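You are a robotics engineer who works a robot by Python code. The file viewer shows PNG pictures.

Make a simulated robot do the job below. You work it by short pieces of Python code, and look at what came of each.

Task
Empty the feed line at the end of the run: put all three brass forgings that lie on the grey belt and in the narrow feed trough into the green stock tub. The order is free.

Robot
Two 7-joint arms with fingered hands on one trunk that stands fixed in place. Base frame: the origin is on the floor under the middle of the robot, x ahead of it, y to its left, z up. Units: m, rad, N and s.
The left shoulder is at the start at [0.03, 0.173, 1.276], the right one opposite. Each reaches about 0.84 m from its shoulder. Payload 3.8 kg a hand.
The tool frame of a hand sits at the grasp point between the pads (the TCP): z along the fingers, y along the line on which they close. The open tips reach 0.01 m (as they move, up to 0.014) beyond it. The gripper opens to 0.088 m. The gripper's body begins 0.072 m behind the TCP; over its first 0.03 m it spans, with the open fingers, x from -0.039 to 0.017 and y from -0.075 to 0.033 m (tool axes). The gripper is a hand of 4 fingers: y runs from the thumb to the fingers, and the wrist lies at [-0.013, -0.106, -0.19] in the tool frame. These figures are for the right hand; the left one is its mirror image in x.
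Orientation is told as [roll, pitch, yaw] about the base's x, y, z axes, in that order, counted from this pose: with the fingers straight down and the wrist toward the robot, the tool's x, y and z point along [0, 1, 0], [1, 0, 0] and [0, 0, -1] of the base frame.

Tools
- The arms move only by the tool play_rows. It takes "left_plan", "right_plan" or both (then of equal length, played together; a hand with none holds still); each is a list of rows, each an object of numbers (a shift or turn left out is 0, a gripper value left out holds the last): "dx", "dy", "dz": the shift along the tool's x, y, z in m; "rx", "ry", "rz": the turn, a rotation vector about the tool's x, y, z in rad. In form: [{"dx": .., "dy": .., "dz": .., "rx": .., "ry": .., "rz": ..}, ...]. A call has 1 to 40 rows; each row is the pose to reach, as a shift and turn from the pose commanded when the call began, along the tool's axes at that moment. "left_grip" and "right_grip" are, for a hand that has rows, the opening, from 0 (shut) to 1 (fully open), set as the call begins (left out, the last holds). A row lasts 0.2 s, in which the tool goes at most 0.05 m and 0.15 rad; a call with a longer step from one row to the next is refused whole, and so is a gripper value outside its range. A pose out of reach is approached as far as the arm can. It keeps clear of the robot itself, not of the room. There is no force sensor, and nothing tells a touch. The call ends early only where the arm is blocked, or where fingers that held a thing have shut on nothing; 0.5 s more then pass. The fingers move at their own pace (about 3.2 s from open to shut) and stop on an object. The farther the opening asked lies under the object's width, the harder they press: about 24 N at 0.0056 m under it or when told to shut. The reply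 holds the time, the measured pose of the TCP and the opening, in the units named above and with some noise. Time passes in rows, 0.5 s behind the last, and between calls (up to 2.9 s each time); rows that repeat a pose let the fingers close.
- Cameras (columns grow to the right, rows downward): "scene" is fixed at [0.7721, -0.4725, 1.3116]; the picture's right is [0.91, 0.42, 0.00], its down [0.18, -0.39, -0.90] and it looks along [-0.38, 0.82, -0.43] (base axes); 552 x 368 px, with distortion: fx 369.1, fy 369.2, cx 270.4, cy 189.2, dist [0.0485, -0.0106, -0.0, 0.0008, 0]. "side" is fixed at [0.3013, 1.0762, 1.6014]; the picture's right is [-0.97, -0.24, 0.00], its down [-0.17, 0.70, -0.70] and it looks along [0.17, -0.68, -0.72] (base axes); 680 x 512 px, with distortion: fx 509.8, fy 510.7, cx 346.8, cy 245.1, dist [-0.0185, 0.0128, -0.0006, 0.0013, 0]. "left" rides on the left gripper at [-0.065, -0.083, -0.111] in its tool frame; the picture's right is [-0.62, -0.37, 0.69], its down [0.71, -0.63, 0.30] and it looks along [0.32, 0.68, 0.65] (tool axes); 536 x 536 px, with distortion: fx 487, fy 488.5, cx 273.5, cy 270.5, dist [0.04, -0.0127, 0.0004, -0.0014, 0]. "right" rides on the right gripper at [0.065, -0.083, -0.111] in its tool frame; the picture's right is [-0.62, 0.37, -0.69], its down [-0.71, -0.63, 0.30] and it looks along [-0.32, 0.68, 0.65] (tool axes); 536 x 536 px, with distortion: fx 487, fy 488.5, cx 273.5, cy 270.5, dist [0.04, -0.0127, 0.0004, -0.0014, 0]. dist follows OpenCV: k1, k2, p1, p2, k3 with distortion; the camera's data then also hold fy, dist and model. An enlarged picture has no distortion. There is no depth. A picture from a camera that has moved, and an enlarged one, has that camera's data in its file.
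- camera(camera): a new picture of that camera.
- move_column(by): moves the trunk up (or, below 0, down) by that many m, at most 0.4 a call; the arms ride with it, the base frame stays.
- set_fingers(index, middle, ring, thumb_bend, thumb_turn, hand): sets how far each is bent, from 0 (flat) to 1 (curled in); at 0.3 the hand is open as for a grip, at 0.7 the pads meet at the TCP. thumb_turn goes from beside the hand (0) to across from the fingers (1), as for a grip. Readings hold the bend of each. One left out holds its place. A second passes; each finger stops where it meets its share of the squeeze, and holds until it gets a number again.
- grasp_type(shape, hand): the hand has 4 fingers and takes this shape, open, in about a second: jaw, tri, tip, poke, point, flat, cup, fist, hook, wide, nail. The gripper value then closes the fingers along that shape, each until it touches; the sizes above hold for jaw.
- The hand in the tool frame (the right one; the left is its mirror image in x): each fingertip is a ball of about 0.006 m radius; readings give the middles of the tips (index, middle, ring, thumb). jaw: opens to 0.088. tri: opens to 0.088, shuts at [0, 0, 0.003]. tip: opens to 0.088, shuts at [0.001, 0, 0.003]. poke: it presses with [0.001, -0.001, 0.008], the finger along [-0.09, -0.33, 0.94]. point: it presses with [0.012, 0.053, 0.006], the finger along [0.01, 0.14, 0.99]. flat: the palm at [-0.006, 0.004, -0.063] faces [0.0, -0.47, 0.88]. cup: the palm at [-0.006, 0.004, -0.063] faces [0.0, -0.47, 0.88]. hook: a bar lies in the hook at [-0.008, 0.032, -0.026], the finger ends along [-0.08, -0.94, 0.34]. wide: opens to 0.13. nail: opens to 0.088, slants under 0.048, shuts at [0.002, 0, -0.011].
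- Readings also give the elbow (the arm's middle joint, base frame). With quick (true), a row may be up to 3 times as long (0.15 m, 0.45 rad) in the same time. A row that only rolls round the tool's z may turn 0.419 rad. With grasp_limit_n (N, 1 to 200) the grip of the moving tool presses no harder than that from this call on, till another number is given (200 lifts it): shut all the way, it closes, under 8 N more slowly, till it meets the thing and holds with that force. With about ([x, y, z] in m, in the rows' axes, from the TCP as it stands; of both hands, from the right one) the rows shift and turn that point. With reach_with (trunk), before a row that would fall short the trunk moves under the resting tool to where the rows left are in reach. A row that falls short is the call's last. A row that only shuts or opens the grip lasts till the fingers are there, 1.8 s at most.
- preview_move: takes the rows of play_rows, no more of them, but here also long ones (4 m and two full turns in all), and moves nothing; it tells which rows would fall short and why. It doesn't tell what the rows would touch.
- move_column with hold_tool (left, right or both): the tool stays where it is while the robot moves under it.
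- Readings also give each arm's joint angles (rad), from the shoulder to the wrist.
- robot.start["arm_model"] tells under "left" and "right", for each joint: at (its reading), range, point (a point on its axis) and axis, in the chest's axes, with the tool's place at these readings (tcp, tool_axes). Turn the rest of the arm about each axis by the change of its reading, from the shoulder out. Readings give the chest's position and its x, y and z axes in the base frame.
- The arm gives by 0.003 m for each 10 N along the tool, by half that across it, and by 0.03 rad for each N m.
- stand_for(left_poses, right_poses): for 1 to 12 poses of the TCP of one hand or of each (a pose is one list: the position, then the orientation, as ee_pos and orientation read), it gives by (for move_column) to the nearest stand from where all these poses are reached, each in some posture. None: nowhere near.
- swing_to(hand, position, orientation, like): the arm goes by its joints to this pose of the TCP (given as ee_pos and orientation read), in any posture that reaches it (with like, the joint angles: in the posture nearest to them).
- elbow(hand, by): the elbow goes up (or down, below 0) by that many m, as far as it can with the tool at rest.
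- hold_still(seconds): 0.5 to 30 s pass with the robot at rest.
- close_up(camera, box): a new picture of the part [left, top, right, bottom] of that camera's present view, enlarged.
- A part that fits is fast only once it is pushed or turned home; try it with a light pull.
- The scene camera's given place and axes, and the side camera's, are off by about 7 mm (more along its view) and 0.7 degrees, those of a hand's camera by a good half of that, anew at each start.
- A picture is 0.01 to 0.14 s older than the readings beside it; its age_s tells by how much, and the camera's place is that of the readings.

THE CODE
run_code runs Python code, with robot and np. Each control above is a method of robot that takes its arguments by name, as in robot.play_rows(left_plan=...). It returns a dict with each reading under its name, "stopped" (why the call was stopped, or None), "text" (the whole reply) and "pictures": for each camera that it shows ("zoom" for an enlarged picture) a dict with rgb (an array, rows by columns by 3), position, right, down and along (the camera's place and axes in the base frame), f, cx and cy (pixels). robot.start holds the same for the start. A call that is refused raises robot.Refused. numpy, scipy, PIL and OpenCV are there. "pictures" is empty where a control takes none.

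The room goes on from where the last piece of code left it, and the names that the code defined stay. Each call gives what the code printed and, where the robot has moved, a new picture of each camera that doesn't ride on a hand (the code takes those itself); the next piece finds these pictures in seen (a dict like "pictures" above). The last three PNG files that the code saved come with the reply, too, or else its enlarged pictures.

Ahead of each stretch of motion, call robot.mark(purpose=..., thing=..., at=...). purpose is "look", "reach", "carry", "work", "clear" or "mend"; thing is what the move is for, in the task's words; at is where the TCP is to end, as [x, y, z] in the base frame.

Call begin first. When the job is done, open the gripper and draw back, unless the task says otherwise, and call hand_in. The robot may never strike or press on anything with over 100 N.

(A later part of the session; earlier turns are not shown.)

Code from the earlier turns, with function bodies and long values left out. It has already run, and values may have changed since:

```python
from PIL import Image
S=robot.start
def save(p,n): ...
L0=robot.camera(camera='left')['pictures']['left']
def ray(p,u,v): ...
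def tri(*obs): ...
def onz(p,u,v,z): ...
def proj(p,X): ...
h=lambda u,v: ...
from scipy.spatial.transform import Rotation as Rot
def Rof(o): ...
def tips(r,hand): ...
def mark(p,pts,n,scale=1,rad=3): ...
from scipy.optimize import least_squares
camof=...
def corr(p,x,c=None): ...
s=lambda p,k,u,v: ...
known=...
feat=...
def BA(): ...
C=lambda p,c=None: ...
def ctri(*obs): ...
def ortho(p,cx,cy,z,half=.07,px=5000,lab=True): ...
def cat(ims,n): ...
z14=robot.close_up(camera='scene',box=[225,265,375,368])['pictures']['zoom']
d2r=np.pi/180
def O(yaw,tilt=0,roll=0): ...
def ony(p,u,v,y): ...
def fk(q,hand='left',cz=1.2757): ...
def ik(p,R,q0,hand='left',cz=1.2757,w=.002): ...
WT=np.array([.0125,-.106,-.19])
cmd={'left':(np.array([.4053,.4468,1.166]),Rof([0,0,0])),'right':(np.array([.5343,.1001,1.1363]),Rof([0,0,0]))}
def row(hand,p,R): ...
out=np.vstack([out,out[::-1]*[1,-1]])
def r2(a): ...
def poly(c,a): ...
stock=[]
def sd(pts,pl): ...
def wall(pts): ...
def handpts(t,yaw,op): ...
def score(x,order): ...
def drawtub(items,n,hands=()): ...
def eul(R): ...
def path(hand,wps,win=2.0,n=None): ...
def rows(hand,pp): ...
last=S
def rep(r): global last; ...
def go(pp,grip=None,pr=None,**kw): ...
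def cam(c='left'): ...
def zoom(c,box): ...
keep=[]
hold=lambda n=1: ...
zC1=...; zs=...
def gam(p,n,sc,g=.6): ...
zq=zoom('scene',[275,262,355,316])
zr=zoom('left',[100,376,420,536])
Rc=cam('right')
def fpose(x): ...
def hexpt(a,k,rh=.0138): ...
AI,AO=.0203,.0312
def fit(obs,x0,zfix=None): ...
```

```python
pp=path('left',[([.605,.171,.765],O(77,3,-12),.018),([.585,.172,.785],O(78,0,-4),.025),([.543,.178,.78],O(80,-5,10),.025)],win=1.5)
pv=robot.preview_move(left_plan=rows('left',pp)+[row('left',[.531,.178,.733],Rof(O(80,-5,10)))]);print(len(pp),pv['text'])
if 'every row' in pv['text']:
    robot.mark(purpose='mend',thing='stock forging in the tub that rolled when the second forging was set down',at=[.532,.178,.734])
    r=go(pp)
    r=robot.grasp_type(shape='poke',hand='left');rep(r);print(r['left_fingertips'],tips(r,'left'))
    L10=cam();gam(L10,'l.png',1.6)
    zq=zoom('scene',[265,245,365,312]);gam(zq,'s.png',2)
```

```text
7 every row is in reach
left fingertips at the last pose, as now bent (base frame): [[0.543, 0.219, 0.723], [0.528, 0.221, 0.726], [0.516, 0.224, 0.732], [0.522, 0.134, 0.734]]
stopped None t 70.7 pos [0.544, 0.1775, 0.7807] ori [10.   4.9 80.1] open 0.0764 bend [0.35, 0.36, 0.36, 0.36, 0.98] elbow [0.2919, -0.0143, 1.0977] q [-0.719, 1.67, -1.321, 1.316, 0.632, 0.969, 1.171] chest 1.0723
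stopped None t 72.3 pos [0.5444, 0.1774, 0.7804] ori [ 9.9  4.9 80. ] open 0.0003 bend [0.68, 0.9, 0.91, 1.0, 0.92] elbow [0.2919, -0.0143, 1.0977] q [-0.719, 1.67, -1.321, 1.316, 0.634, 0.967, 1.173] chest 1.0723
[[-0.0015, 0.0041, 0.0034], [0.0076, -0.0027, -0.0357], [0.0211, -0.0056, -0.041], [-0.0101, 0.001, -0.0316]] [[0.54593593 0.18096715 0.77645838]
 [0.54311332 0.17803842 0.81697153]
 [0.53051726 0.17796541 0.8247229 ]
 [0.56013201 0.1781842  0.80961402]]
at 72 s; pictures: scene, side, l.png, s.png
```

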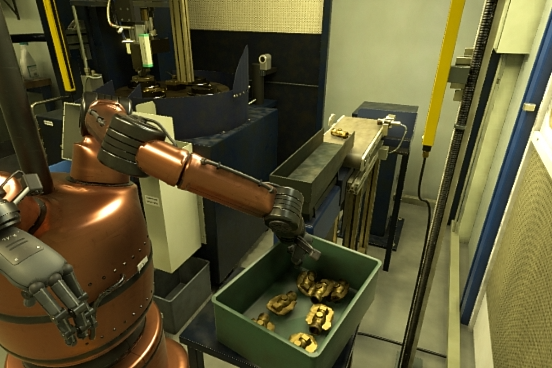

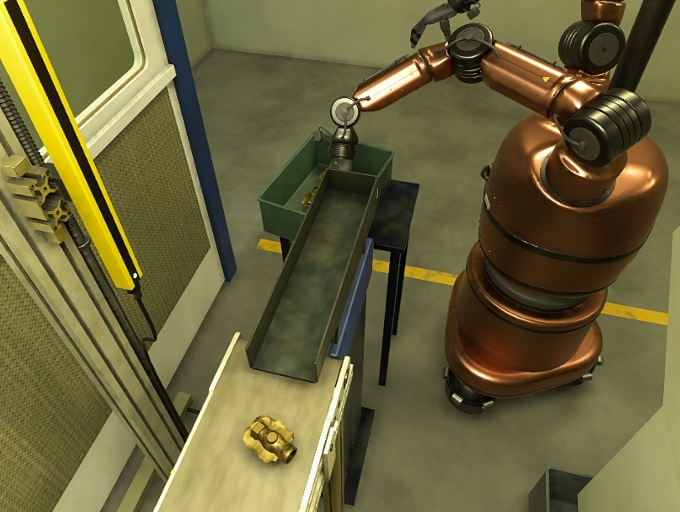

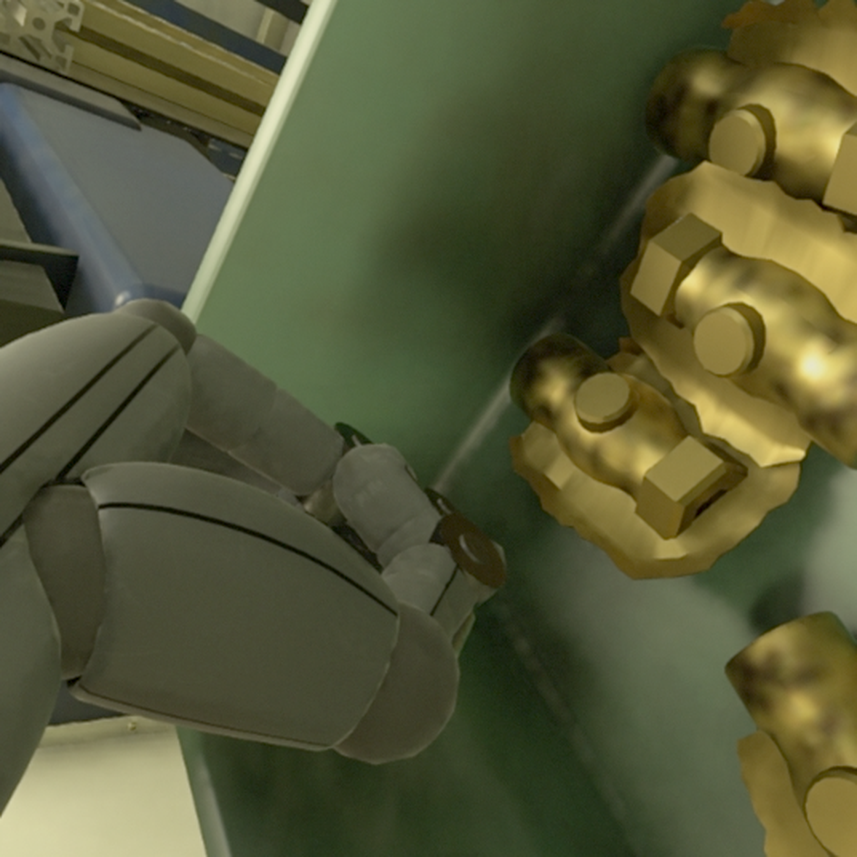

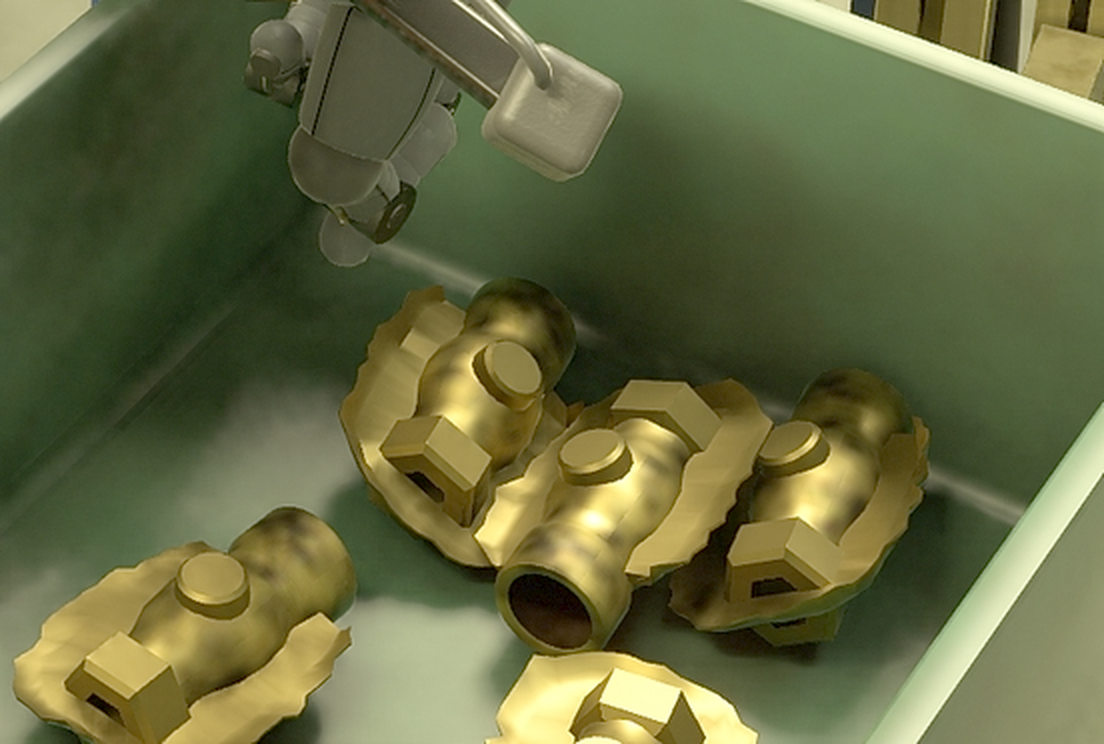

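```python
zt=zoom('scene',[190,210,400,368]);zt2=zoom('side',[250,115,420,245])
cat([ortho(C(zt),.58,.09,.815,half=.2,px=1800),ortho(C(zt2),.58,.09,.815,half=.2,px=1800)],'oT2.png')
l=lambda u,v:s(L10,1.6,u,v);q=lambda u,v:s(zq,2,u,v)
BO=np.array([0,0,.0167])
print('s5 scene',fit([(hexpt(AI,3),q(397,422)),(hexpt(AO,3),q(381,453)),(hexpt(AI,2),q(443,416)),(hexpt(AO,2),q(423,448)),(hexpt(AI,1),q(490,457)),(hexpt(AO,1),q(472,488)),(BO,q(513,367))],[.555,.19,.7245,0,0,-85*d2r],.7245))
print('s5 hand',fit([(hexpt(AI,3),l(636,510)),(hexpt(AO,3),l(668,540)),(hexpt(AI,2),l(647,473)),(hexpt(AO,2),l(680,502)),(hexpt(AI,1),l(688,435)),(hexpt(AO,1),l(722,461)),(BO,l(602,397))],[.555,.19,.7245,0,0,-85*d2r],.7245))
print('B scene',fit([(hexpt(AO,2),q(631,380)),(hexpt(AI,2),q(612,408)),(hexpt(AO,1),q(686,381)),(hexpt(AI,1),q(667,410)),(hexpt(AO,0),q(721,421)),(hexpt(AI,0),q(703,451)),(BO,q(591,449)),(np.array([-.032,0,0]),q(548,607))],[.61,.18,.7245,-.4,0,85*d2r],.7255))
print('B hand',fit([(hexpt(AO,2),l(631,290)),(hexpt(AI,2),l(660,316)),(hexpt(AO,1),l(649,240)),(hexpt(AI,1),l(680,264)),(hexpt(AO,0),l(691,213)),(hexpt(AI,0),l(721,235)),(BO,l(723,340))],[.61,.18,.7245,-.4,0,85*d2r],.7255))
print('s4 boss',onz(C(zq),212/2,577/2,.741),'was',stock[2][0])
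print('raised flash',[onz(C(L10),u/1.6,v/1.6,.738) for u,v in[(513,468),(550,515),(595,545),(635,578)]],[onz(C(zq),u/2,v/2,.738) for u,v in[(410,295),(378,328),(358,370),(339,413)]])
mark(C(zq),tips(last,'left'),'s.png',2)
```

```text
s5 scene (array([0.5673, 0.2096, 0.7243]), array([-28.2,   1.5, -94. ]), np.float64(24.2))
s5 hand (array([0.5717, 0.2038, 0.7238]), array([-23.6,   1.8, -95. ]), np.float64(21.3))
B scene (array([0.6036, 0.2001, 0.7256]), array([-126.5,  -16.7,   78.8]), np.float64(689.3))
B hand (array([0.6066, 0.1932, 0.7252]), array([-148.8,   -6.1,   79.3]), np.float64(285.9))
s4 boss [0.5408 0.1185 0.741 ] was [0.5393 0.1   ]
raised flash [array([0.5483, 0.2169, 0.738 ]), array([0.5457, 0.1993, 0.738 ]), array([0.548 , 0.1841, 0.738 ]), array([0.5488, 0.1712, 0.738 ])] [array([0.5451, 0.2235, 0.738 ]), array([0.5427, 0.2097, 0.738 ]), array([0.5437, 0.1946, 0.738 ]), array([0.545 , 0.1796, 0.738 ])]
at 72 s; pictures: oT2.png, s.png
```

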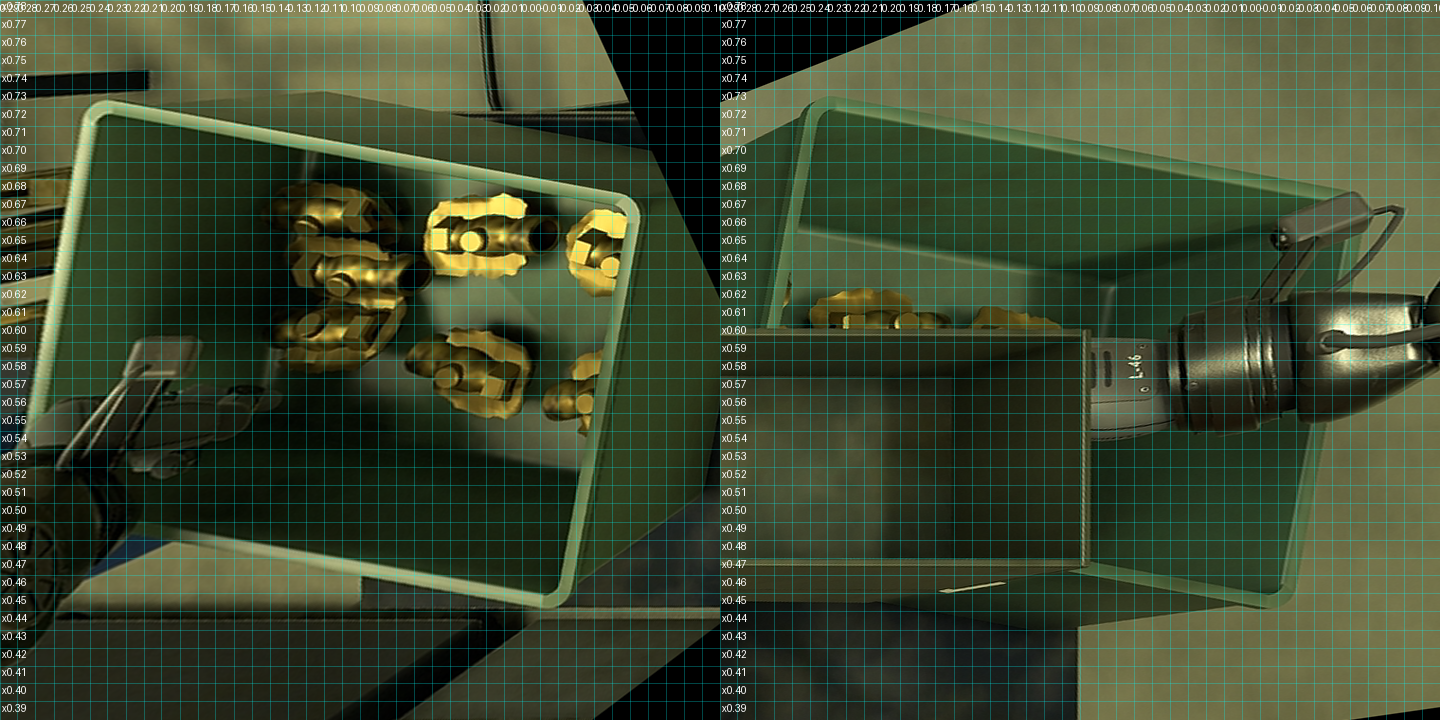

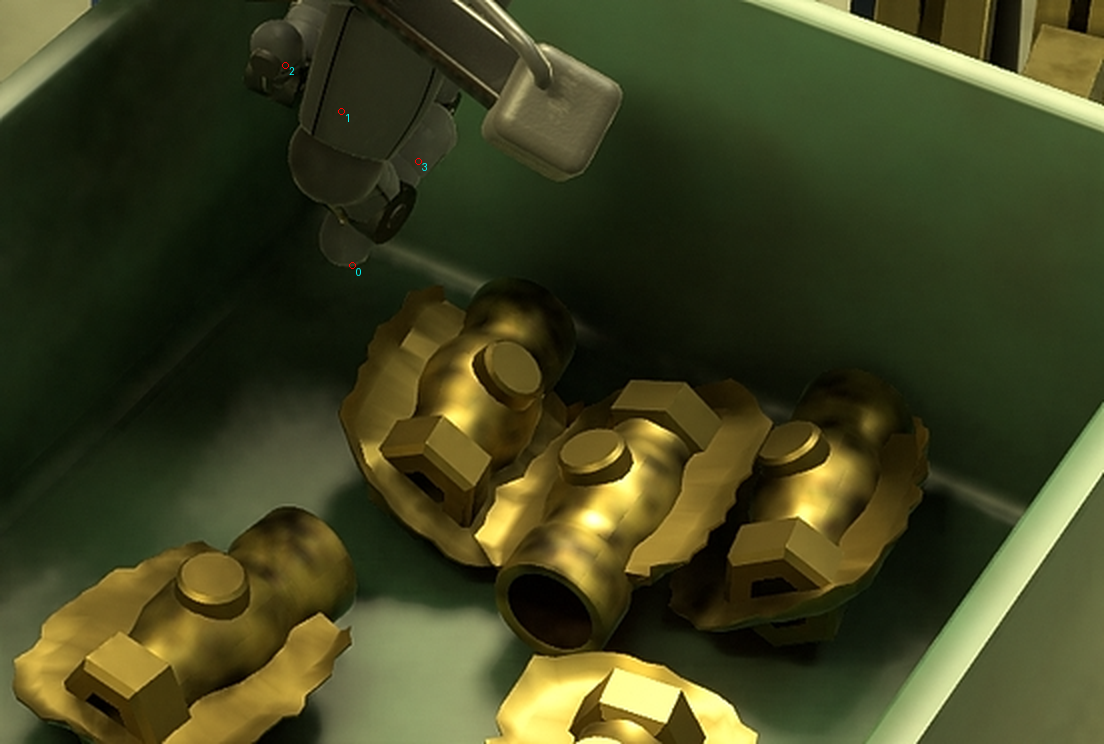

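```python
Ls=[p for p in keep if camof[id(p)]=='left' and 'dist' in p]
for i,p in enumerate(Ls):print(i,p['position'])
tubL=[p for p in Ls if p['position'][1]<.2]
print(len(tubL))
_,l5,l8a,l8b,l8c,l10=tubL
f15=lambda p,u,v:(p,u/1.5,v/1.5)
print('A hex',ctri(f15(l5,460,577),f15(l8a,746,545),f15(l8b,640,548),f15(l8c,546,453)))
print('A boss',ctri(f15(l8a,666,495),f15(l8b,553,493),f15(l8c,451,395)))
print('s1 hex',ctri(f15(l5,714,398),f15(l8c,757,686)), onz(C(z14),350,171.5,.736))
print('B scene',fit([(hexpt(AO,1),q(631,380)),(hexpt(AI,1),q(612,408)),(hexpt(AO,2),q(686,381)),(hexpt(AI,2),q(667,410)),(hexpt(AO,3),q(721,421)),(hexpt(AI,3),q(703,451)),(BO,q(591,449)),(np.array([-.032,0,0]),q(548,607))],[.61,.18,.7245,-.4,0,85*d2r],.7255))
print('B hand',fit([(hexpt(AO,1),l(631,290)),(hexpt(AI,1),l(660,316)),(hexpt(AO,2),l(649,240)),(hexpt(AI,2),l(680,264)),(hexpt(AO,3),l(691,213)),(hexpt(AI,3),l(721,235)),(BO,l(723,340))],[.61,.18,.7245,-.4,0,85*d2r],.7255))
```

```text
0 [0.5621 0.4068 1.2972]
1 [0.5623 0.4073 1.0974]
2 [0.5607 0.4057 1.0325]
3 [0.5627 0.1058 0.9419]
4 [0.5816 0.1024 0.8467]
5 [0.5542 0.5325 1.0881]
6 [0.5542 0.5325 1.0881]
7 [0.5542 0.5314 1.0361]
8 [0.6583 0.0747 0.9514]
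9 [0.5588 0.5646 1.0353]
10 [0.5606 0.5655 1.0341]
11 [0.5597 0.56   1.0877]
12 [0.625  0.0715 0.9053]
13 [0.6258 0.0745 0.8484]
14 [0.6131 0.0899 0.8862]
6
A hex (array([0.6342, 0.167 , 0.7284]), [0.0017, 0.0004, 0.0016, 0.0005])
A boss (array([0.6309, 0.1939, 0.7325]), [0.0006, 0.0013, 0.0007])
s1 hex (array([0.6272, 0.1115, 0.7303]), [0.0009, 0.0009]) [0.6262 0.1138 0.736 ]
B scene (array([0.6042, 0.1887, 0.7254]), array([-22.7,  -1.9,  83.5]), np.float64(31.4))
B hand (array([0.6075, 0.1811, 0.725 ]), array([-19.4,  -1.1,  84.9]), np.float64(27.5))
at 72 s; pictures: none, as the robot has not moved
```

```python
f5=fit([(hexpt(AI,3),l(636,510)),(hexpt(AO,3),l(668,540)),(hexpt(AI,2),l(647,473)),(hexpt(AO,2),l(680,502)),(hexpt(AI,1),l(688,435)),(hexpt(AO,1),l(722,461)),(BO,l(602,397))],[.555,.19,.7245,0,0,-85*d2r],.719)
fB=fit([(hexpt(AO,1),l(631,290)),(hexpt(AI,1),l(660,316)),(hexpt(AO,2),l(649,240)),(hexpt(AI,2),l(680,264)),(hexpt(AO,3),l(691,213)),(hexpt(AI,3),l(721,235)),(BO,l(723,340))],[.61,.18,.7245,-.4,0,85*d2r],.720)
print(f5,fB,'A boss',onz(C(L10),736/1.6,143/1.6,.7325))
def cloud(f):
    p=f[0];R=Rot.from_euler('xyz',f[1]*d2r).as_matrix();pts=[]
    th=np.linspace(0,2*np.pi,48)
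    for a in np.linspace(-.032,.032,40):
        rr=np.interp(a,[-.032,-.02,-.013,0,.017,.02,.032],[.0135,.0135,.0125,.015,.012,.0135,.0135]);pts+=[[a,rr*np.cos(t),rr*np.sin(t)] for t in th]
    for z in(.014,.0167):
        for rr in(.003,.0075):pts+=[[rr*np.cos(t),rr*np.sin(t),z] for t in th]
    g=np.array([[a,b] for a in np.arange(-.02,.045,.0015) for b in np.arange(-.028,.028,.0015)]);g=g[sd(g,out)<0];pts+=[[a,b,0] for a,b in g]
    return p+np.array(pts)@R.T
c5,cB=cloud(f5),cloud(fB)
def lowest(x,y,cl,r=.0065):
    d2=(cl[:,0]-x)**2+(cl[:,1]-y)**2;m=d2<r*r
    return (cl[m,2]+np.sqrt(r*r-d2[m])).max() if m.any() else .7115
xs=np.arange(.580,.600,.002);print('     ',xs.round(3))
for y in np.arange(.165,.215,.005):print(round(y,3),np.array([lowest(x,y,np.vstack([c5,cB])) for x in xs]).round(3))
```

```text
(array([0.5697, 0.2069, 0.7187]), array([-25.2,   1.8, -94.5]), np.float64(9.9)) (array([0.6073, 0.1849, 0.7198]), array([-20.3,  -2.1,  84.4]), np.float64(19.9)) A boss [0.6388 0.2079 0.7325]
      [0.58  0.582 0.584 0.586 0.588 0.59  0.592 0.594 0.596 0.598 0.6  ]
0.165 [0.718 0.717 0.717 0.724 0.729 0.732 0.734 0.736 0.737 0.738 0.738]
0.17 [0.731 0.729 0.726 0.719 0.727 0.731 0.733 0.735 0.736 0.737 0.738]
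0.175 [0.733 0.731 0.729 0.725 0.726 0.73  0.734 0.738 0.74  0.741 0.741]
0.18 [0.734 0.732 0.729 0.726 0.727 0.737 0.739 0.74  0.74  0.741 0.742]
0.185 [0.734 0.732 0.73  0.727 0.733 0.738 0.739 0.739 0.74  0.741 0.741]
0.19 [0.733 0.731 0.729 0.725 0.727 0.737 0.739 0.74  0.74  0.741 0.741]
0.195 [0.738 0.737 0.734 0.728 0.723 0.729 0.732 0.738 0.739 0.74  0.741]
0.2 [0.739 0.738 0.737 0.736 0.734 0.725 0.73  0.732 0.734 0.736 0.737]
0.205 [0.739 0.738 0.737 0.737 0.735 0.731 0.73  0.733 0.735 0.737 0.738]
0.21 [0.74  0.738 0.738 0.737 0.735 0.724 0.73  0.733 0.735 0.737 0.738]
at 72 s; pictures: none, as the robot has not moved
```

```python
TIP=np.array([-.0015,.004,.0035])
def at_tip(p,o,v): return (np.array(p)-Rof(o)@TIP,o,v)
o=O(80,-5,-8)
pp=path('left',[at_tip([.586,.188,.758],o,.025),at_tip([.586,.188,.7285],o,.008),at_tip([.587,.188,.7285],o,.001),at_tip([.607,.187,.7285],o,.005),at_tip([.605,.187,.73],o,.004),at_tip([.601,.187,.762],o,.015)],win=1.2)
pv=robot.preview_move(left_plan=rows('left',pp));print(len(pp),pv['text'])
if 'every row' in pv['text']:
    robot.mark(purpose='mend',thing='second brass forging, whose flash lies on a stock forging in the tub',at=list(at_tip([.607,.187,.7285],o,0)[0]))
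    r=go(pp)
    L11=cam();gam(L11,'l.png',1.6)
    zq=zoom('scene',[265,245,365,312]);gam(zq,'s.png',2)
```

```text
15 every row is in reach
left fingertips at the last pose, as now bent (base frame): [[0.602, 0.187, 0.76], [0.587, 0.186, 0.798], [0.572, 0.186, 0.803], [0.605, 0.187, 0.797]]
stopped None t 75.8 pos [0.5978, 0.1837, 0.7646] ori [-7.8  5.1 79.9] open 0.0003 bend [0.71, 0.93, 0.95, 1.0, 1.0] elbow [0.2991, -0.0103, 1.0865] q [-0.689, 1.7, -1.319, 1.33, 0.798, 0.691, 1.241] chest 1.0753
at 76 s; pictures: scene, side, l.png, s.png
```

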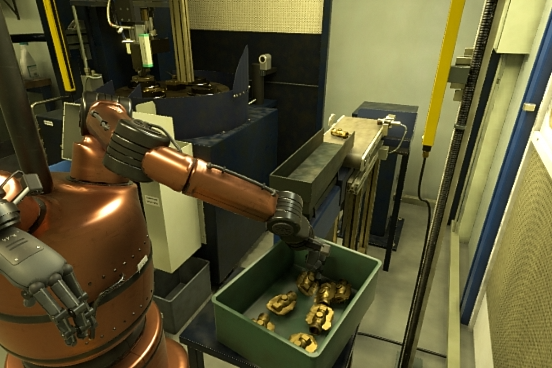

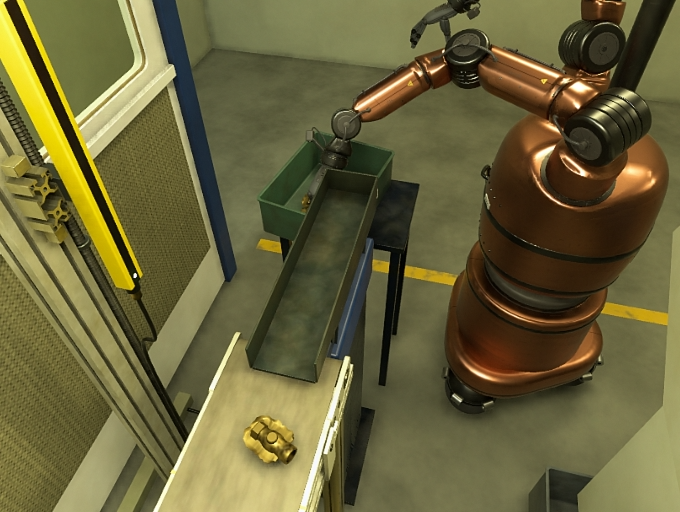

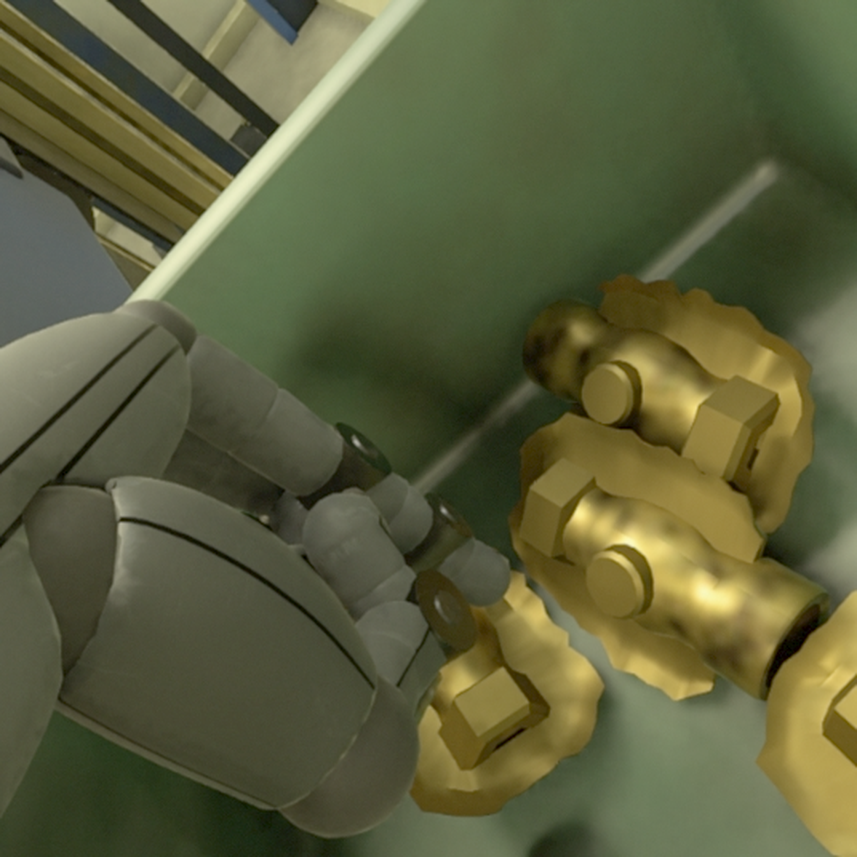

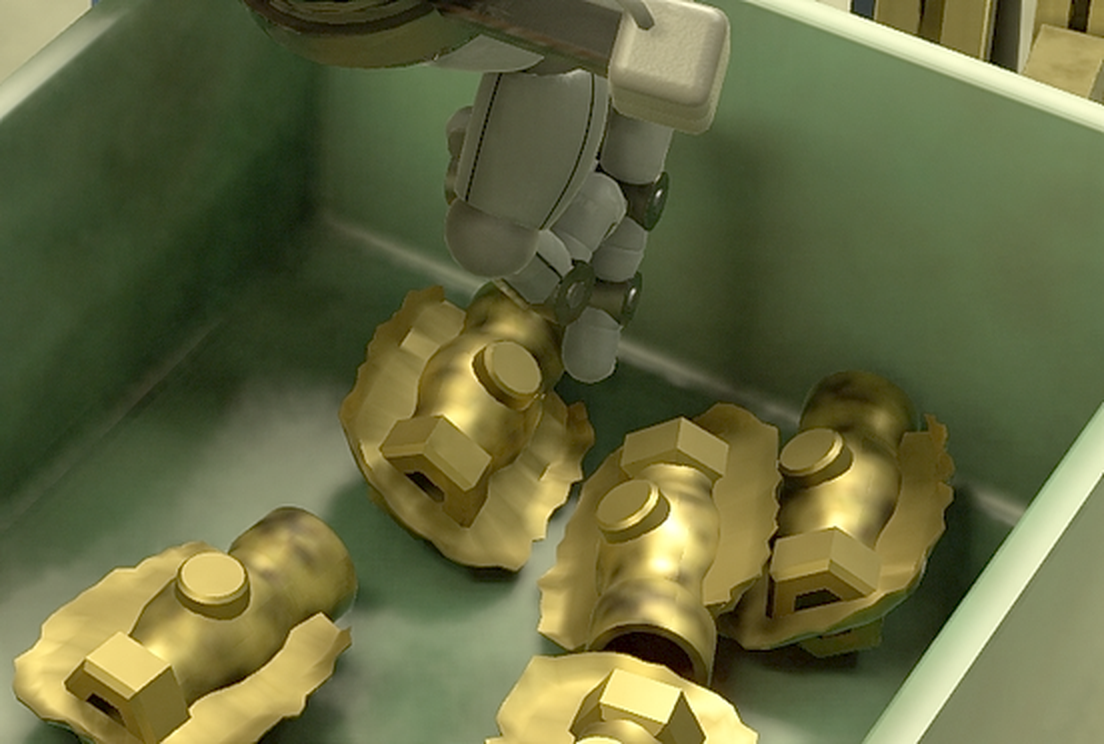

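```python
o=O(80,-5,2)
pp=path('left',[at_tip([.549,.198,.758],o,.025),at_tip([.546,.198,.740],o,.008),at_tip([.540,.198,.7265],o,.004),at_tip([.540,.198,.7262],o,.0002),at_tip([.541,.197,.75],o,.012),at_tip([.55,.19,.80],o,.025)],win=1.2)
pv=robot.preview_move(left_plan=rows('left',pp));print(len(pp),pv['text'])
if 'every row' in pv['text']:
    robot.mark(purpose='mend',thing='stock forging in the tub that rolled when the second forging was set down',at=list(at_tip([.540,.198,.7262],o,0)[0]))
    r=go(pp)
    L12=cam();gam(L12,'l.png',1.6)
    zq=zoom('scene',[265,245,365,312]);gam(zq,'s.png',2)
```

```text
15 every row is in reach
left fingertips at the last pose, as now bent (base frame): [[0.55, 0.186, 0.801], [0.543, 0.188, 0.842], [0.529, 0.188, 0.85], [0.554, 0.187, 0.838]]
stopped None t 79.1 pos [0.5471, 0.1876, 0.8048] ori [ 1.8  4.9 80.1] open 0.0003 bend [0.71, 0.93, 0.95, 1.0, 1.0] elbow [0.2822, -0.0227, 1.1277] q [-0.782, 1.616, -1.337, 1.475, 0.717, 0.815, 1.126] chest 1.0756
at 79 s; pictures: scene, side, l.png, s.png
```

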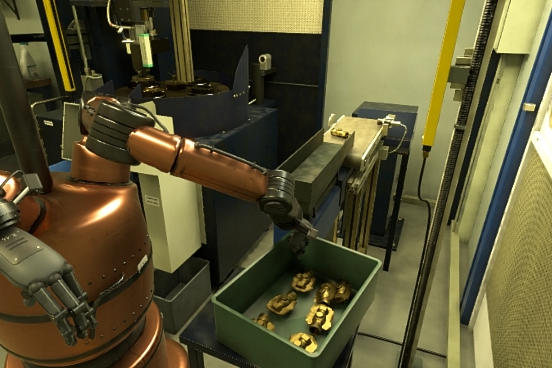

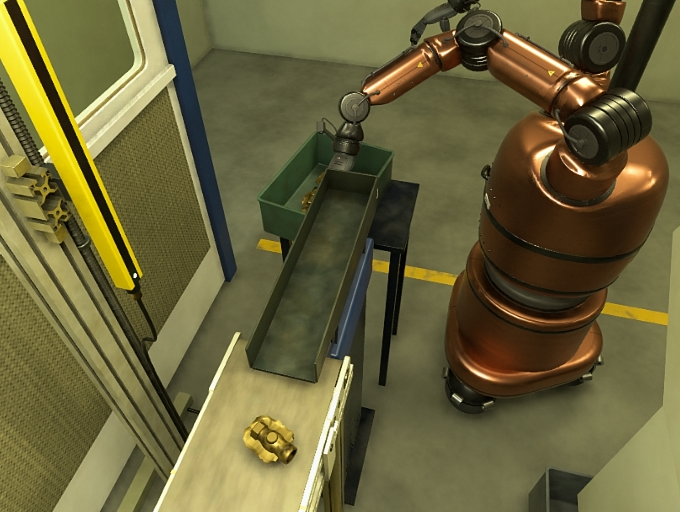

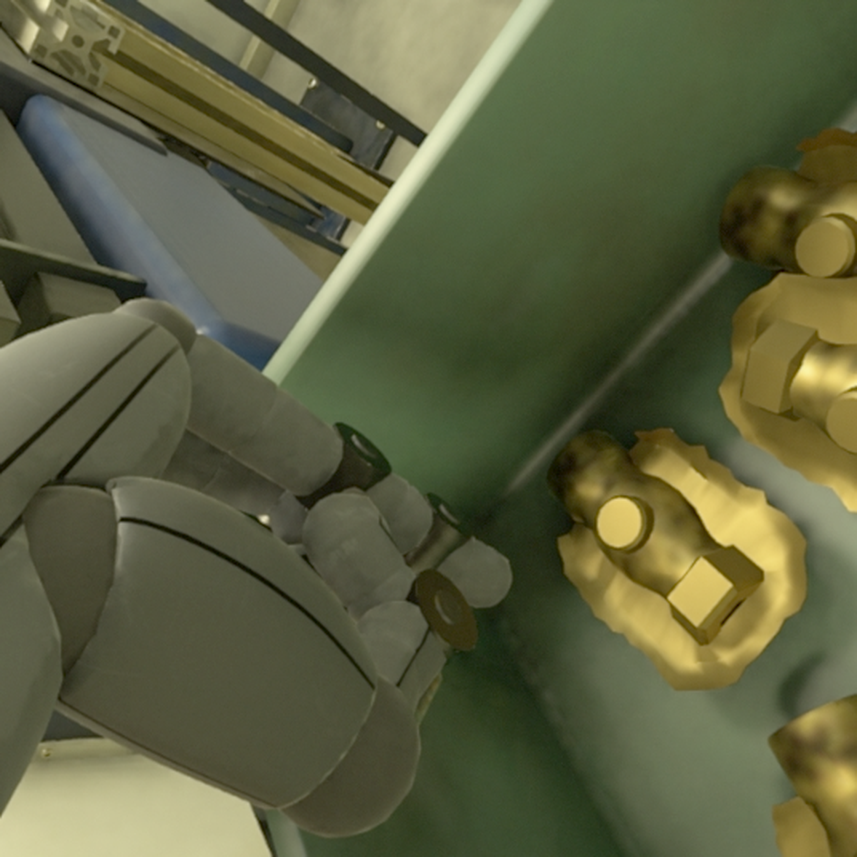

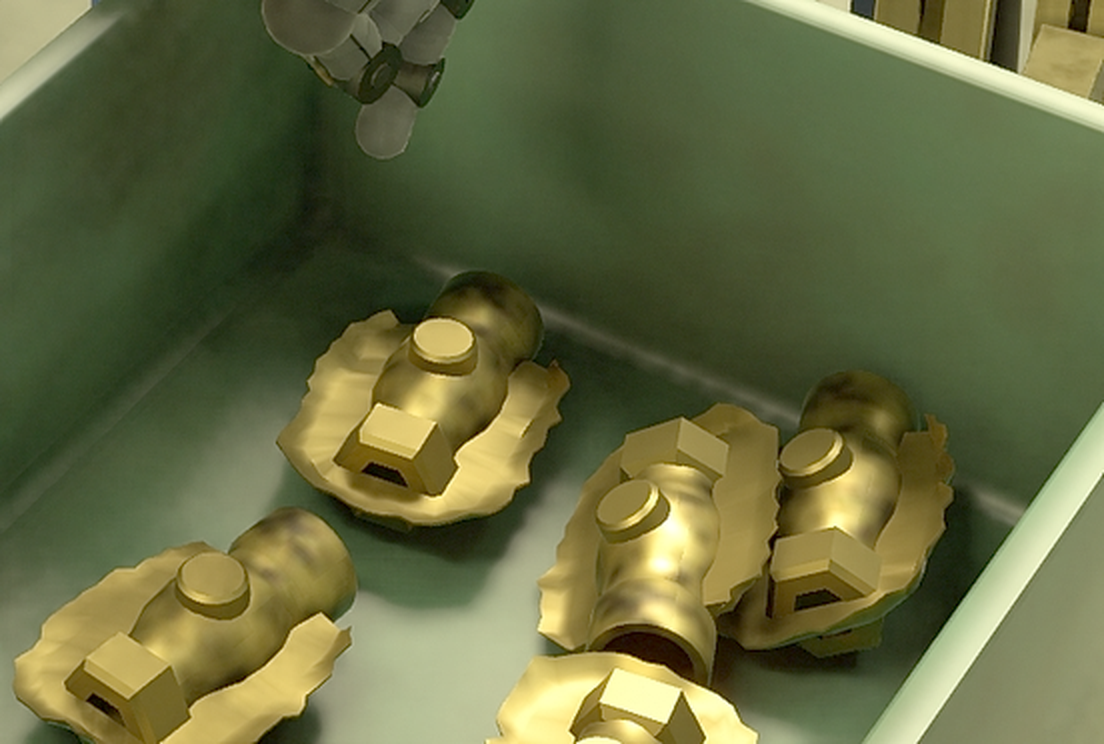

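```python
print('s5 now',fit([(hexpt(AI,2),q(376,404)),(hexpt(AO,2),q(358,436)),(hexpt(AI,1),q(436,419)),(hexpt(AO,1),q(417,451)),(BO,q(443,340))],[.555,.19,.7245,0,0,-85*d2r],.7245))
camof[id(L0)]='left'
known+=[(tips(last,'left')[0],s(zq,2,384,133))]
def tip_in(p,t):
    B=np.array([p['right'],p['down'],p['along']]).T
    Bt=np.array([L0['right'],L0['down'],L0['along']]).T;Bt=Rof(S['left_orientation']).T@Bt
    return p['position']+B@Bt.T@(np.array(t)-[-.065,-.083,-.111])
feat['Cboss']+=[f15(Ls[0],471,301),f15(Ls[1],250,162),f15(Ls[2],146,93),(zC1,160/1.5,333/1.5),f15(Ls[7],200,196),f15(Ls[10],211,166),f15(Ls[11],320,224)]
feat['Bboss']+=[f15(Ls[0],648,466),f15(Ls[1],386,330),f15(Ls[2],238,252),f15(Ls[5],562,591)]
feat['Aboss']+=[f15(Ls[1],548,602)]
feat['Chex']+=[(zC1,320/1.5,240/1.5)]
feat['tf']+=[f15(Ls[0],594,278),f15(Ls[1],340,76),f15(Ls[5],465,177),f15(Ls[7],321,71),f15(Ls[10],363,60),f15(Ls[11],508,176)]
feat['tn']+=[f15(Ls[0],479,405),f15(Ls[1],205,274),f15(Ls[2],65,204)]
feat['Aintub']=[f15(l8a,666,495),f15(l8b,553,493),s(zs,2,620,315)]
feat['s1hex']=[f15(l5,714,398),f15(l8c,757,686),s(z14,2,700,343)]
CX,P,sol=BA()
print(CX.reshape(4,6).round(4),sol.cost)
for k in P: print(k,P[k])
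for t in (20,22,24,26):
  for ro in (0,-5,-9):
    o=O(68,t,ro);p=np.array([.471,.811,.918]);W=p+Rof(o)@WT
    th=np.linspace(0,6.3,50);ring=WT+.09*np.array([0,.602,.798])+.036*(np.cos(th)[:,None]*[1,0,0]+np.sin(th)[:,None]*[0,.798,-.602]);rg=p+ring@Rof(o).T
    print(t,ro,np.linalg.norm(W-[.0307,.1735,1.0757]).round(4),W.round(3),rg[rg[:,2].argmin()].round(3))
```

```text
s5 now (array([0.5595, 0.2081, 0.7245]), array([  5. ,   0.3, -92.8]), np.float64(1.0))
[[ 0.0001 -0.0012  0.002  -0.0021  0.0037  0.0023]
 [-0.0013 -0.0032 -0.0171 -0.0065  0.0068 -0.0011]
 [ 0.0008 -0.0009  0.0007 -0.0059  0.0001  0.0004]
 [-0.0006 -0.0026 -0.0036 -0.0027 -0.001  -0.003 ]] 36.266585664430856
Aboss [0.4891 0.4899 0.9366]
Bboss [0.4898 0.6097 0.9361]
Cboss [0.4685 0.8158 0.9263]
Ahex [0.5153 0.4895 0.9314]
Bhex [0.49   0.6362 0.9307]
Chex [0.4929 0.806  0.9219]
tn [0.4373 0.7113 0.958 ]
tf [0.5427 0.7117 0.9578]
tnb [0.4394 0.7088 0.9068]
tfb [0.5434 0.7117 0.9044]
en [0.4354 0.2683 0.9578]
ef [0.5428 0.2672 0.9569]
tub1 [ 0.6792 -0.0776  0.8095]
tub2 [0.7166 0.2265 0.8113]
tub3 [ 0.4515 -0.0491  0.8125]
s1 [0.6281 0.087  0.7347]
s2 [ 0.6168 -0.0039  0.7351]
s3 [0.5277 0.0073 0.7352]
tubfloor [ 0.6702 -0.0692  0.7096]
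Aintub [0.6311 0.1931 0.7337]
s1hex [0.6275 0.1111 0.7311]
20 0 0.6121 [0.398 0.663 1.06 ] [0.417 0.716 0.981]
20 -5 0.6087 [0.383 0.67  1.059] [0.41  0.719 0.98 ]
20 -9 0.6067 [0.371 0.676 1.056] [0.4   0.724 0.978]
22 0 0.6076 [0.396 0.659 1.054] [0.416 0.714 0.977]
22 -5 0.6042 [0.381 0.665 1.053] [0.409 0.717 0.976]
22 -9 0.6023 [0.369 0.671 1.05 ] [0.399 0.723 0.974]
24 0 0.6033 [0.394 0.654 1.048] [0.416 0.712 0.973]
24 -5 0.6 [0.379 0.661 1.047] [0.408 0.715 0.972]
24 -9 0.5982 [0.367 0.667 1.045] [0.398 0.721 0.97 ]
26 0 0.5993 [0.393 0.65  1.042] [0.415 0.71  0.969]
26 -5 0.5961 [0.378 0.657 1.041] [0.407 0.714 0.968]
26 -9 0.5943 [0.366 0.663 1.038] [0.398 0.719 0.966]
at 79 s; pictures: none, as the robot has not moved
```

```python
oC=O(68,22,-3);eb=np.array([np.cos(68*d2r),np.sin(68*d2r),0]);ea=np.array([eb[1],-eb[0],0])
Cc=np.array([.4685,.8158,0])
def tcpC(b,z,a=.006): return Cc+a*ea+b*eb+[0,0,z]-Rof(oC)@[0,0,.003]
pp=path('left',[([.552,.18,.96],O(78,0,0),.04),([.545,.25,1.02],O(76,3,0),.045),([.48,.68,1.02],O(69,20,-3),.045),(tcpC(-.018,.972),oC,.03)])
pv=robot.preview_move(left_plan=rows('left',pp)+[row('left',tcpC(-.007,.9162),Rof(oC)),row('left',tcpC(.003,.911),Rof(oC))]);print(len(pp),pv['text'])
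if 'every row' in pv['text']:
    robot.mark(purpose='reach',thing='brass forging on the grey belt',at=list(tcpC(.002,.911)))
    r=go(pp)
    r=robot.grasp_type(shape='jaw',hand='left');rep(r);print(cmd['left'][0])
    L13=cam();mark(C(L13),[P['Cboss'],P['Chex']]+list(tips(r,'left')),'l.png',1.5)
    mark(C(zoom('side',[190,330,390,480])),[P['Cboss']]+list(tips(r,'left')),'s.png',1.5)
    mark(C(zoom('scene',[290,85,390,152])),[P['Cboss']]+list(tips(r,'left')),'s2.png',2)
```

```text
22 every row is in reach
left fingertips at the last pose, as now bent (base frame): [[0.477, 0.815, 0.911], [0.46, 0.803, 0.948], [0.445, 0.804, 0.952], [0.472, 0.8, 0.945]]
stopped None t 83.8 pos [0.4673, 0.7976, 0.974] ori [ -2.9 -21.9  67.8] open 0.0003 bend [0.71, 0.93, 0.95, 1.0, 1.0] elbow [0.2417, 0.3939, 1.1814] q [0.588, 0.918, -0.778, 0.859, 0.374, 0.195, 0.131] chest 1.0756
stopped None t 84.7 pos [0.4672, 0.7974, 0.974] ori [ -2.9 -21.9  67.8] open 0.081 bend [0.33, 0.32, 0.35, 0.35, 0.98] elbow [0.2437, 0.3949, 1.1792] q [0.586, 0.916, -0.778, 0.862, 0.374, 0.192, 0.131] chest 1.0755
[0.4667542  0.79588131 0.97477774]
at 87 s; pictures: scene, side, l.png, s.png, s2.png
```

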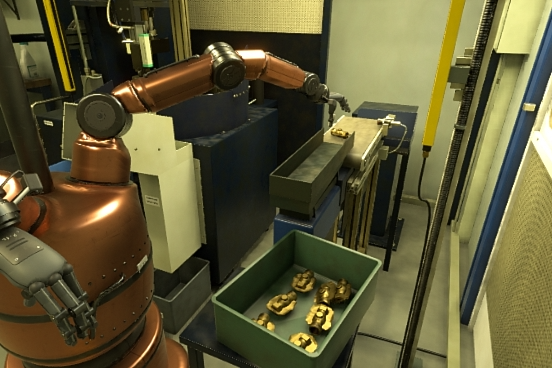

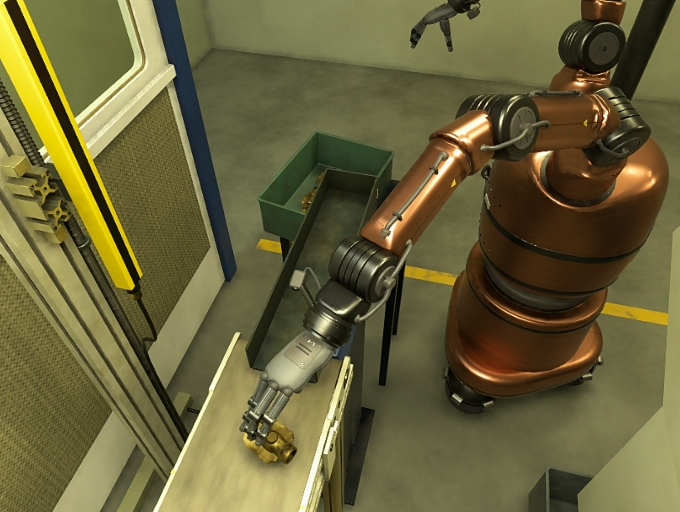

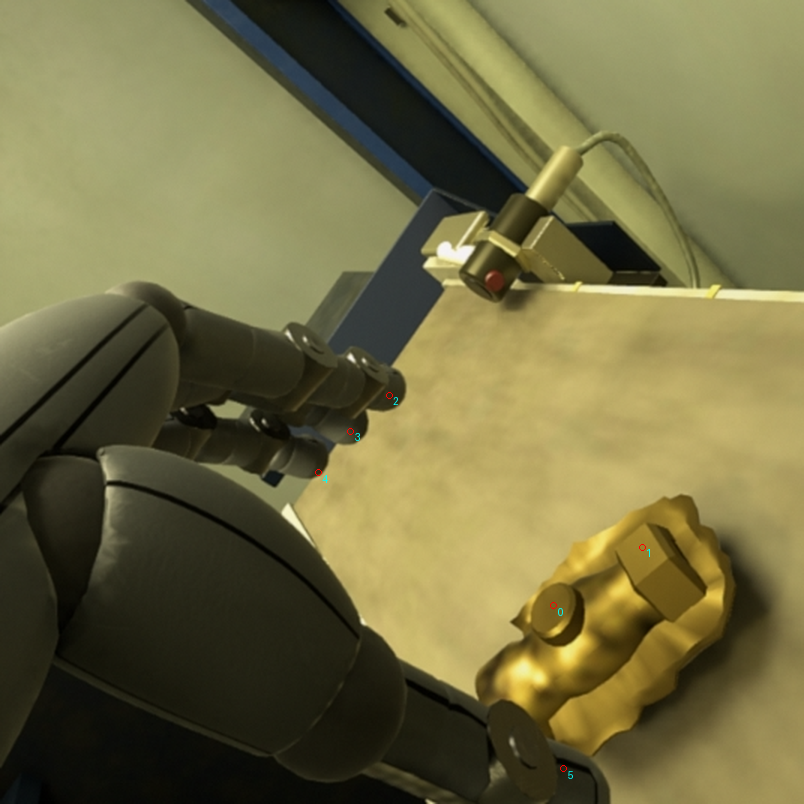

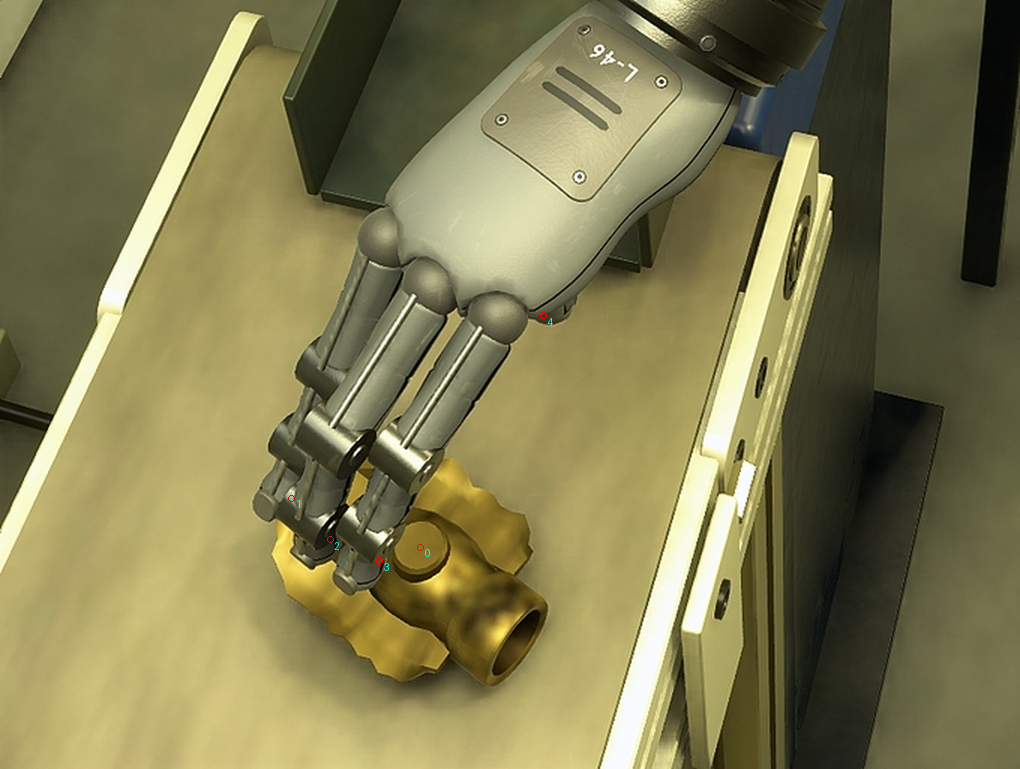

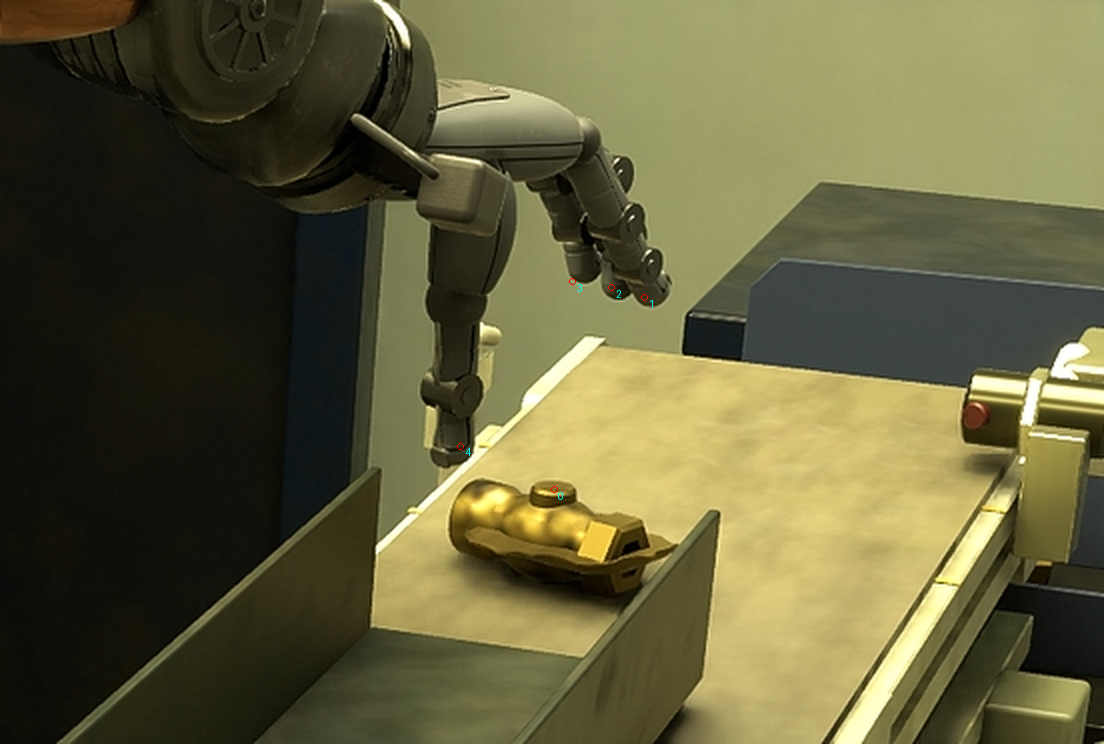

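```python
pp=path('left',[(tcpC(-.011,.93),oC,.011),(tcpC(-.0085,.9168),oC,.006)],win=1.5)
r=go(pp,.056/.088);print(cmd['left'][0],tips(r,'left').round(4))
L14=cam();mark(C(L14),[P['Cboss'],P['Chex']]+list(tips(r,'left')),'l.png',1.5)
mark(C(zoom('side',[210,370,360,483])),[P['Cboss']]+list(tips(r,'left')),'s.png',1.5)
mark(C(zoom('scene',[300,103,370,150])),[P['Cboss']]+list(tips(r,'left')),'s2.png',2)
```

```text
stopped None t 91.2 pos [0.4714, 0.8054, 0.9192] ori [ -2.9 -21.9  67.8] open 0.0582 bend [0.45, 0.45, 0.44, 0.43, 0.99] elbow [0.2476, 0.4063, 1.1421] q [0.654, 1.038, -0.752, 0.775, 0.391, 0.15, 0.154] chest 1.0756
[0.47031296 0.80468955 0.91957774] [[0.4888 0.8337 0.9276]
 [0.4749 0.8391 0.9282]
 [0.4625 0.8451 0.931 ]
 [0.459  0.7765 0.9033]]
at 91 s; pictures: scene, side, l.png, s.png, s2.png
```

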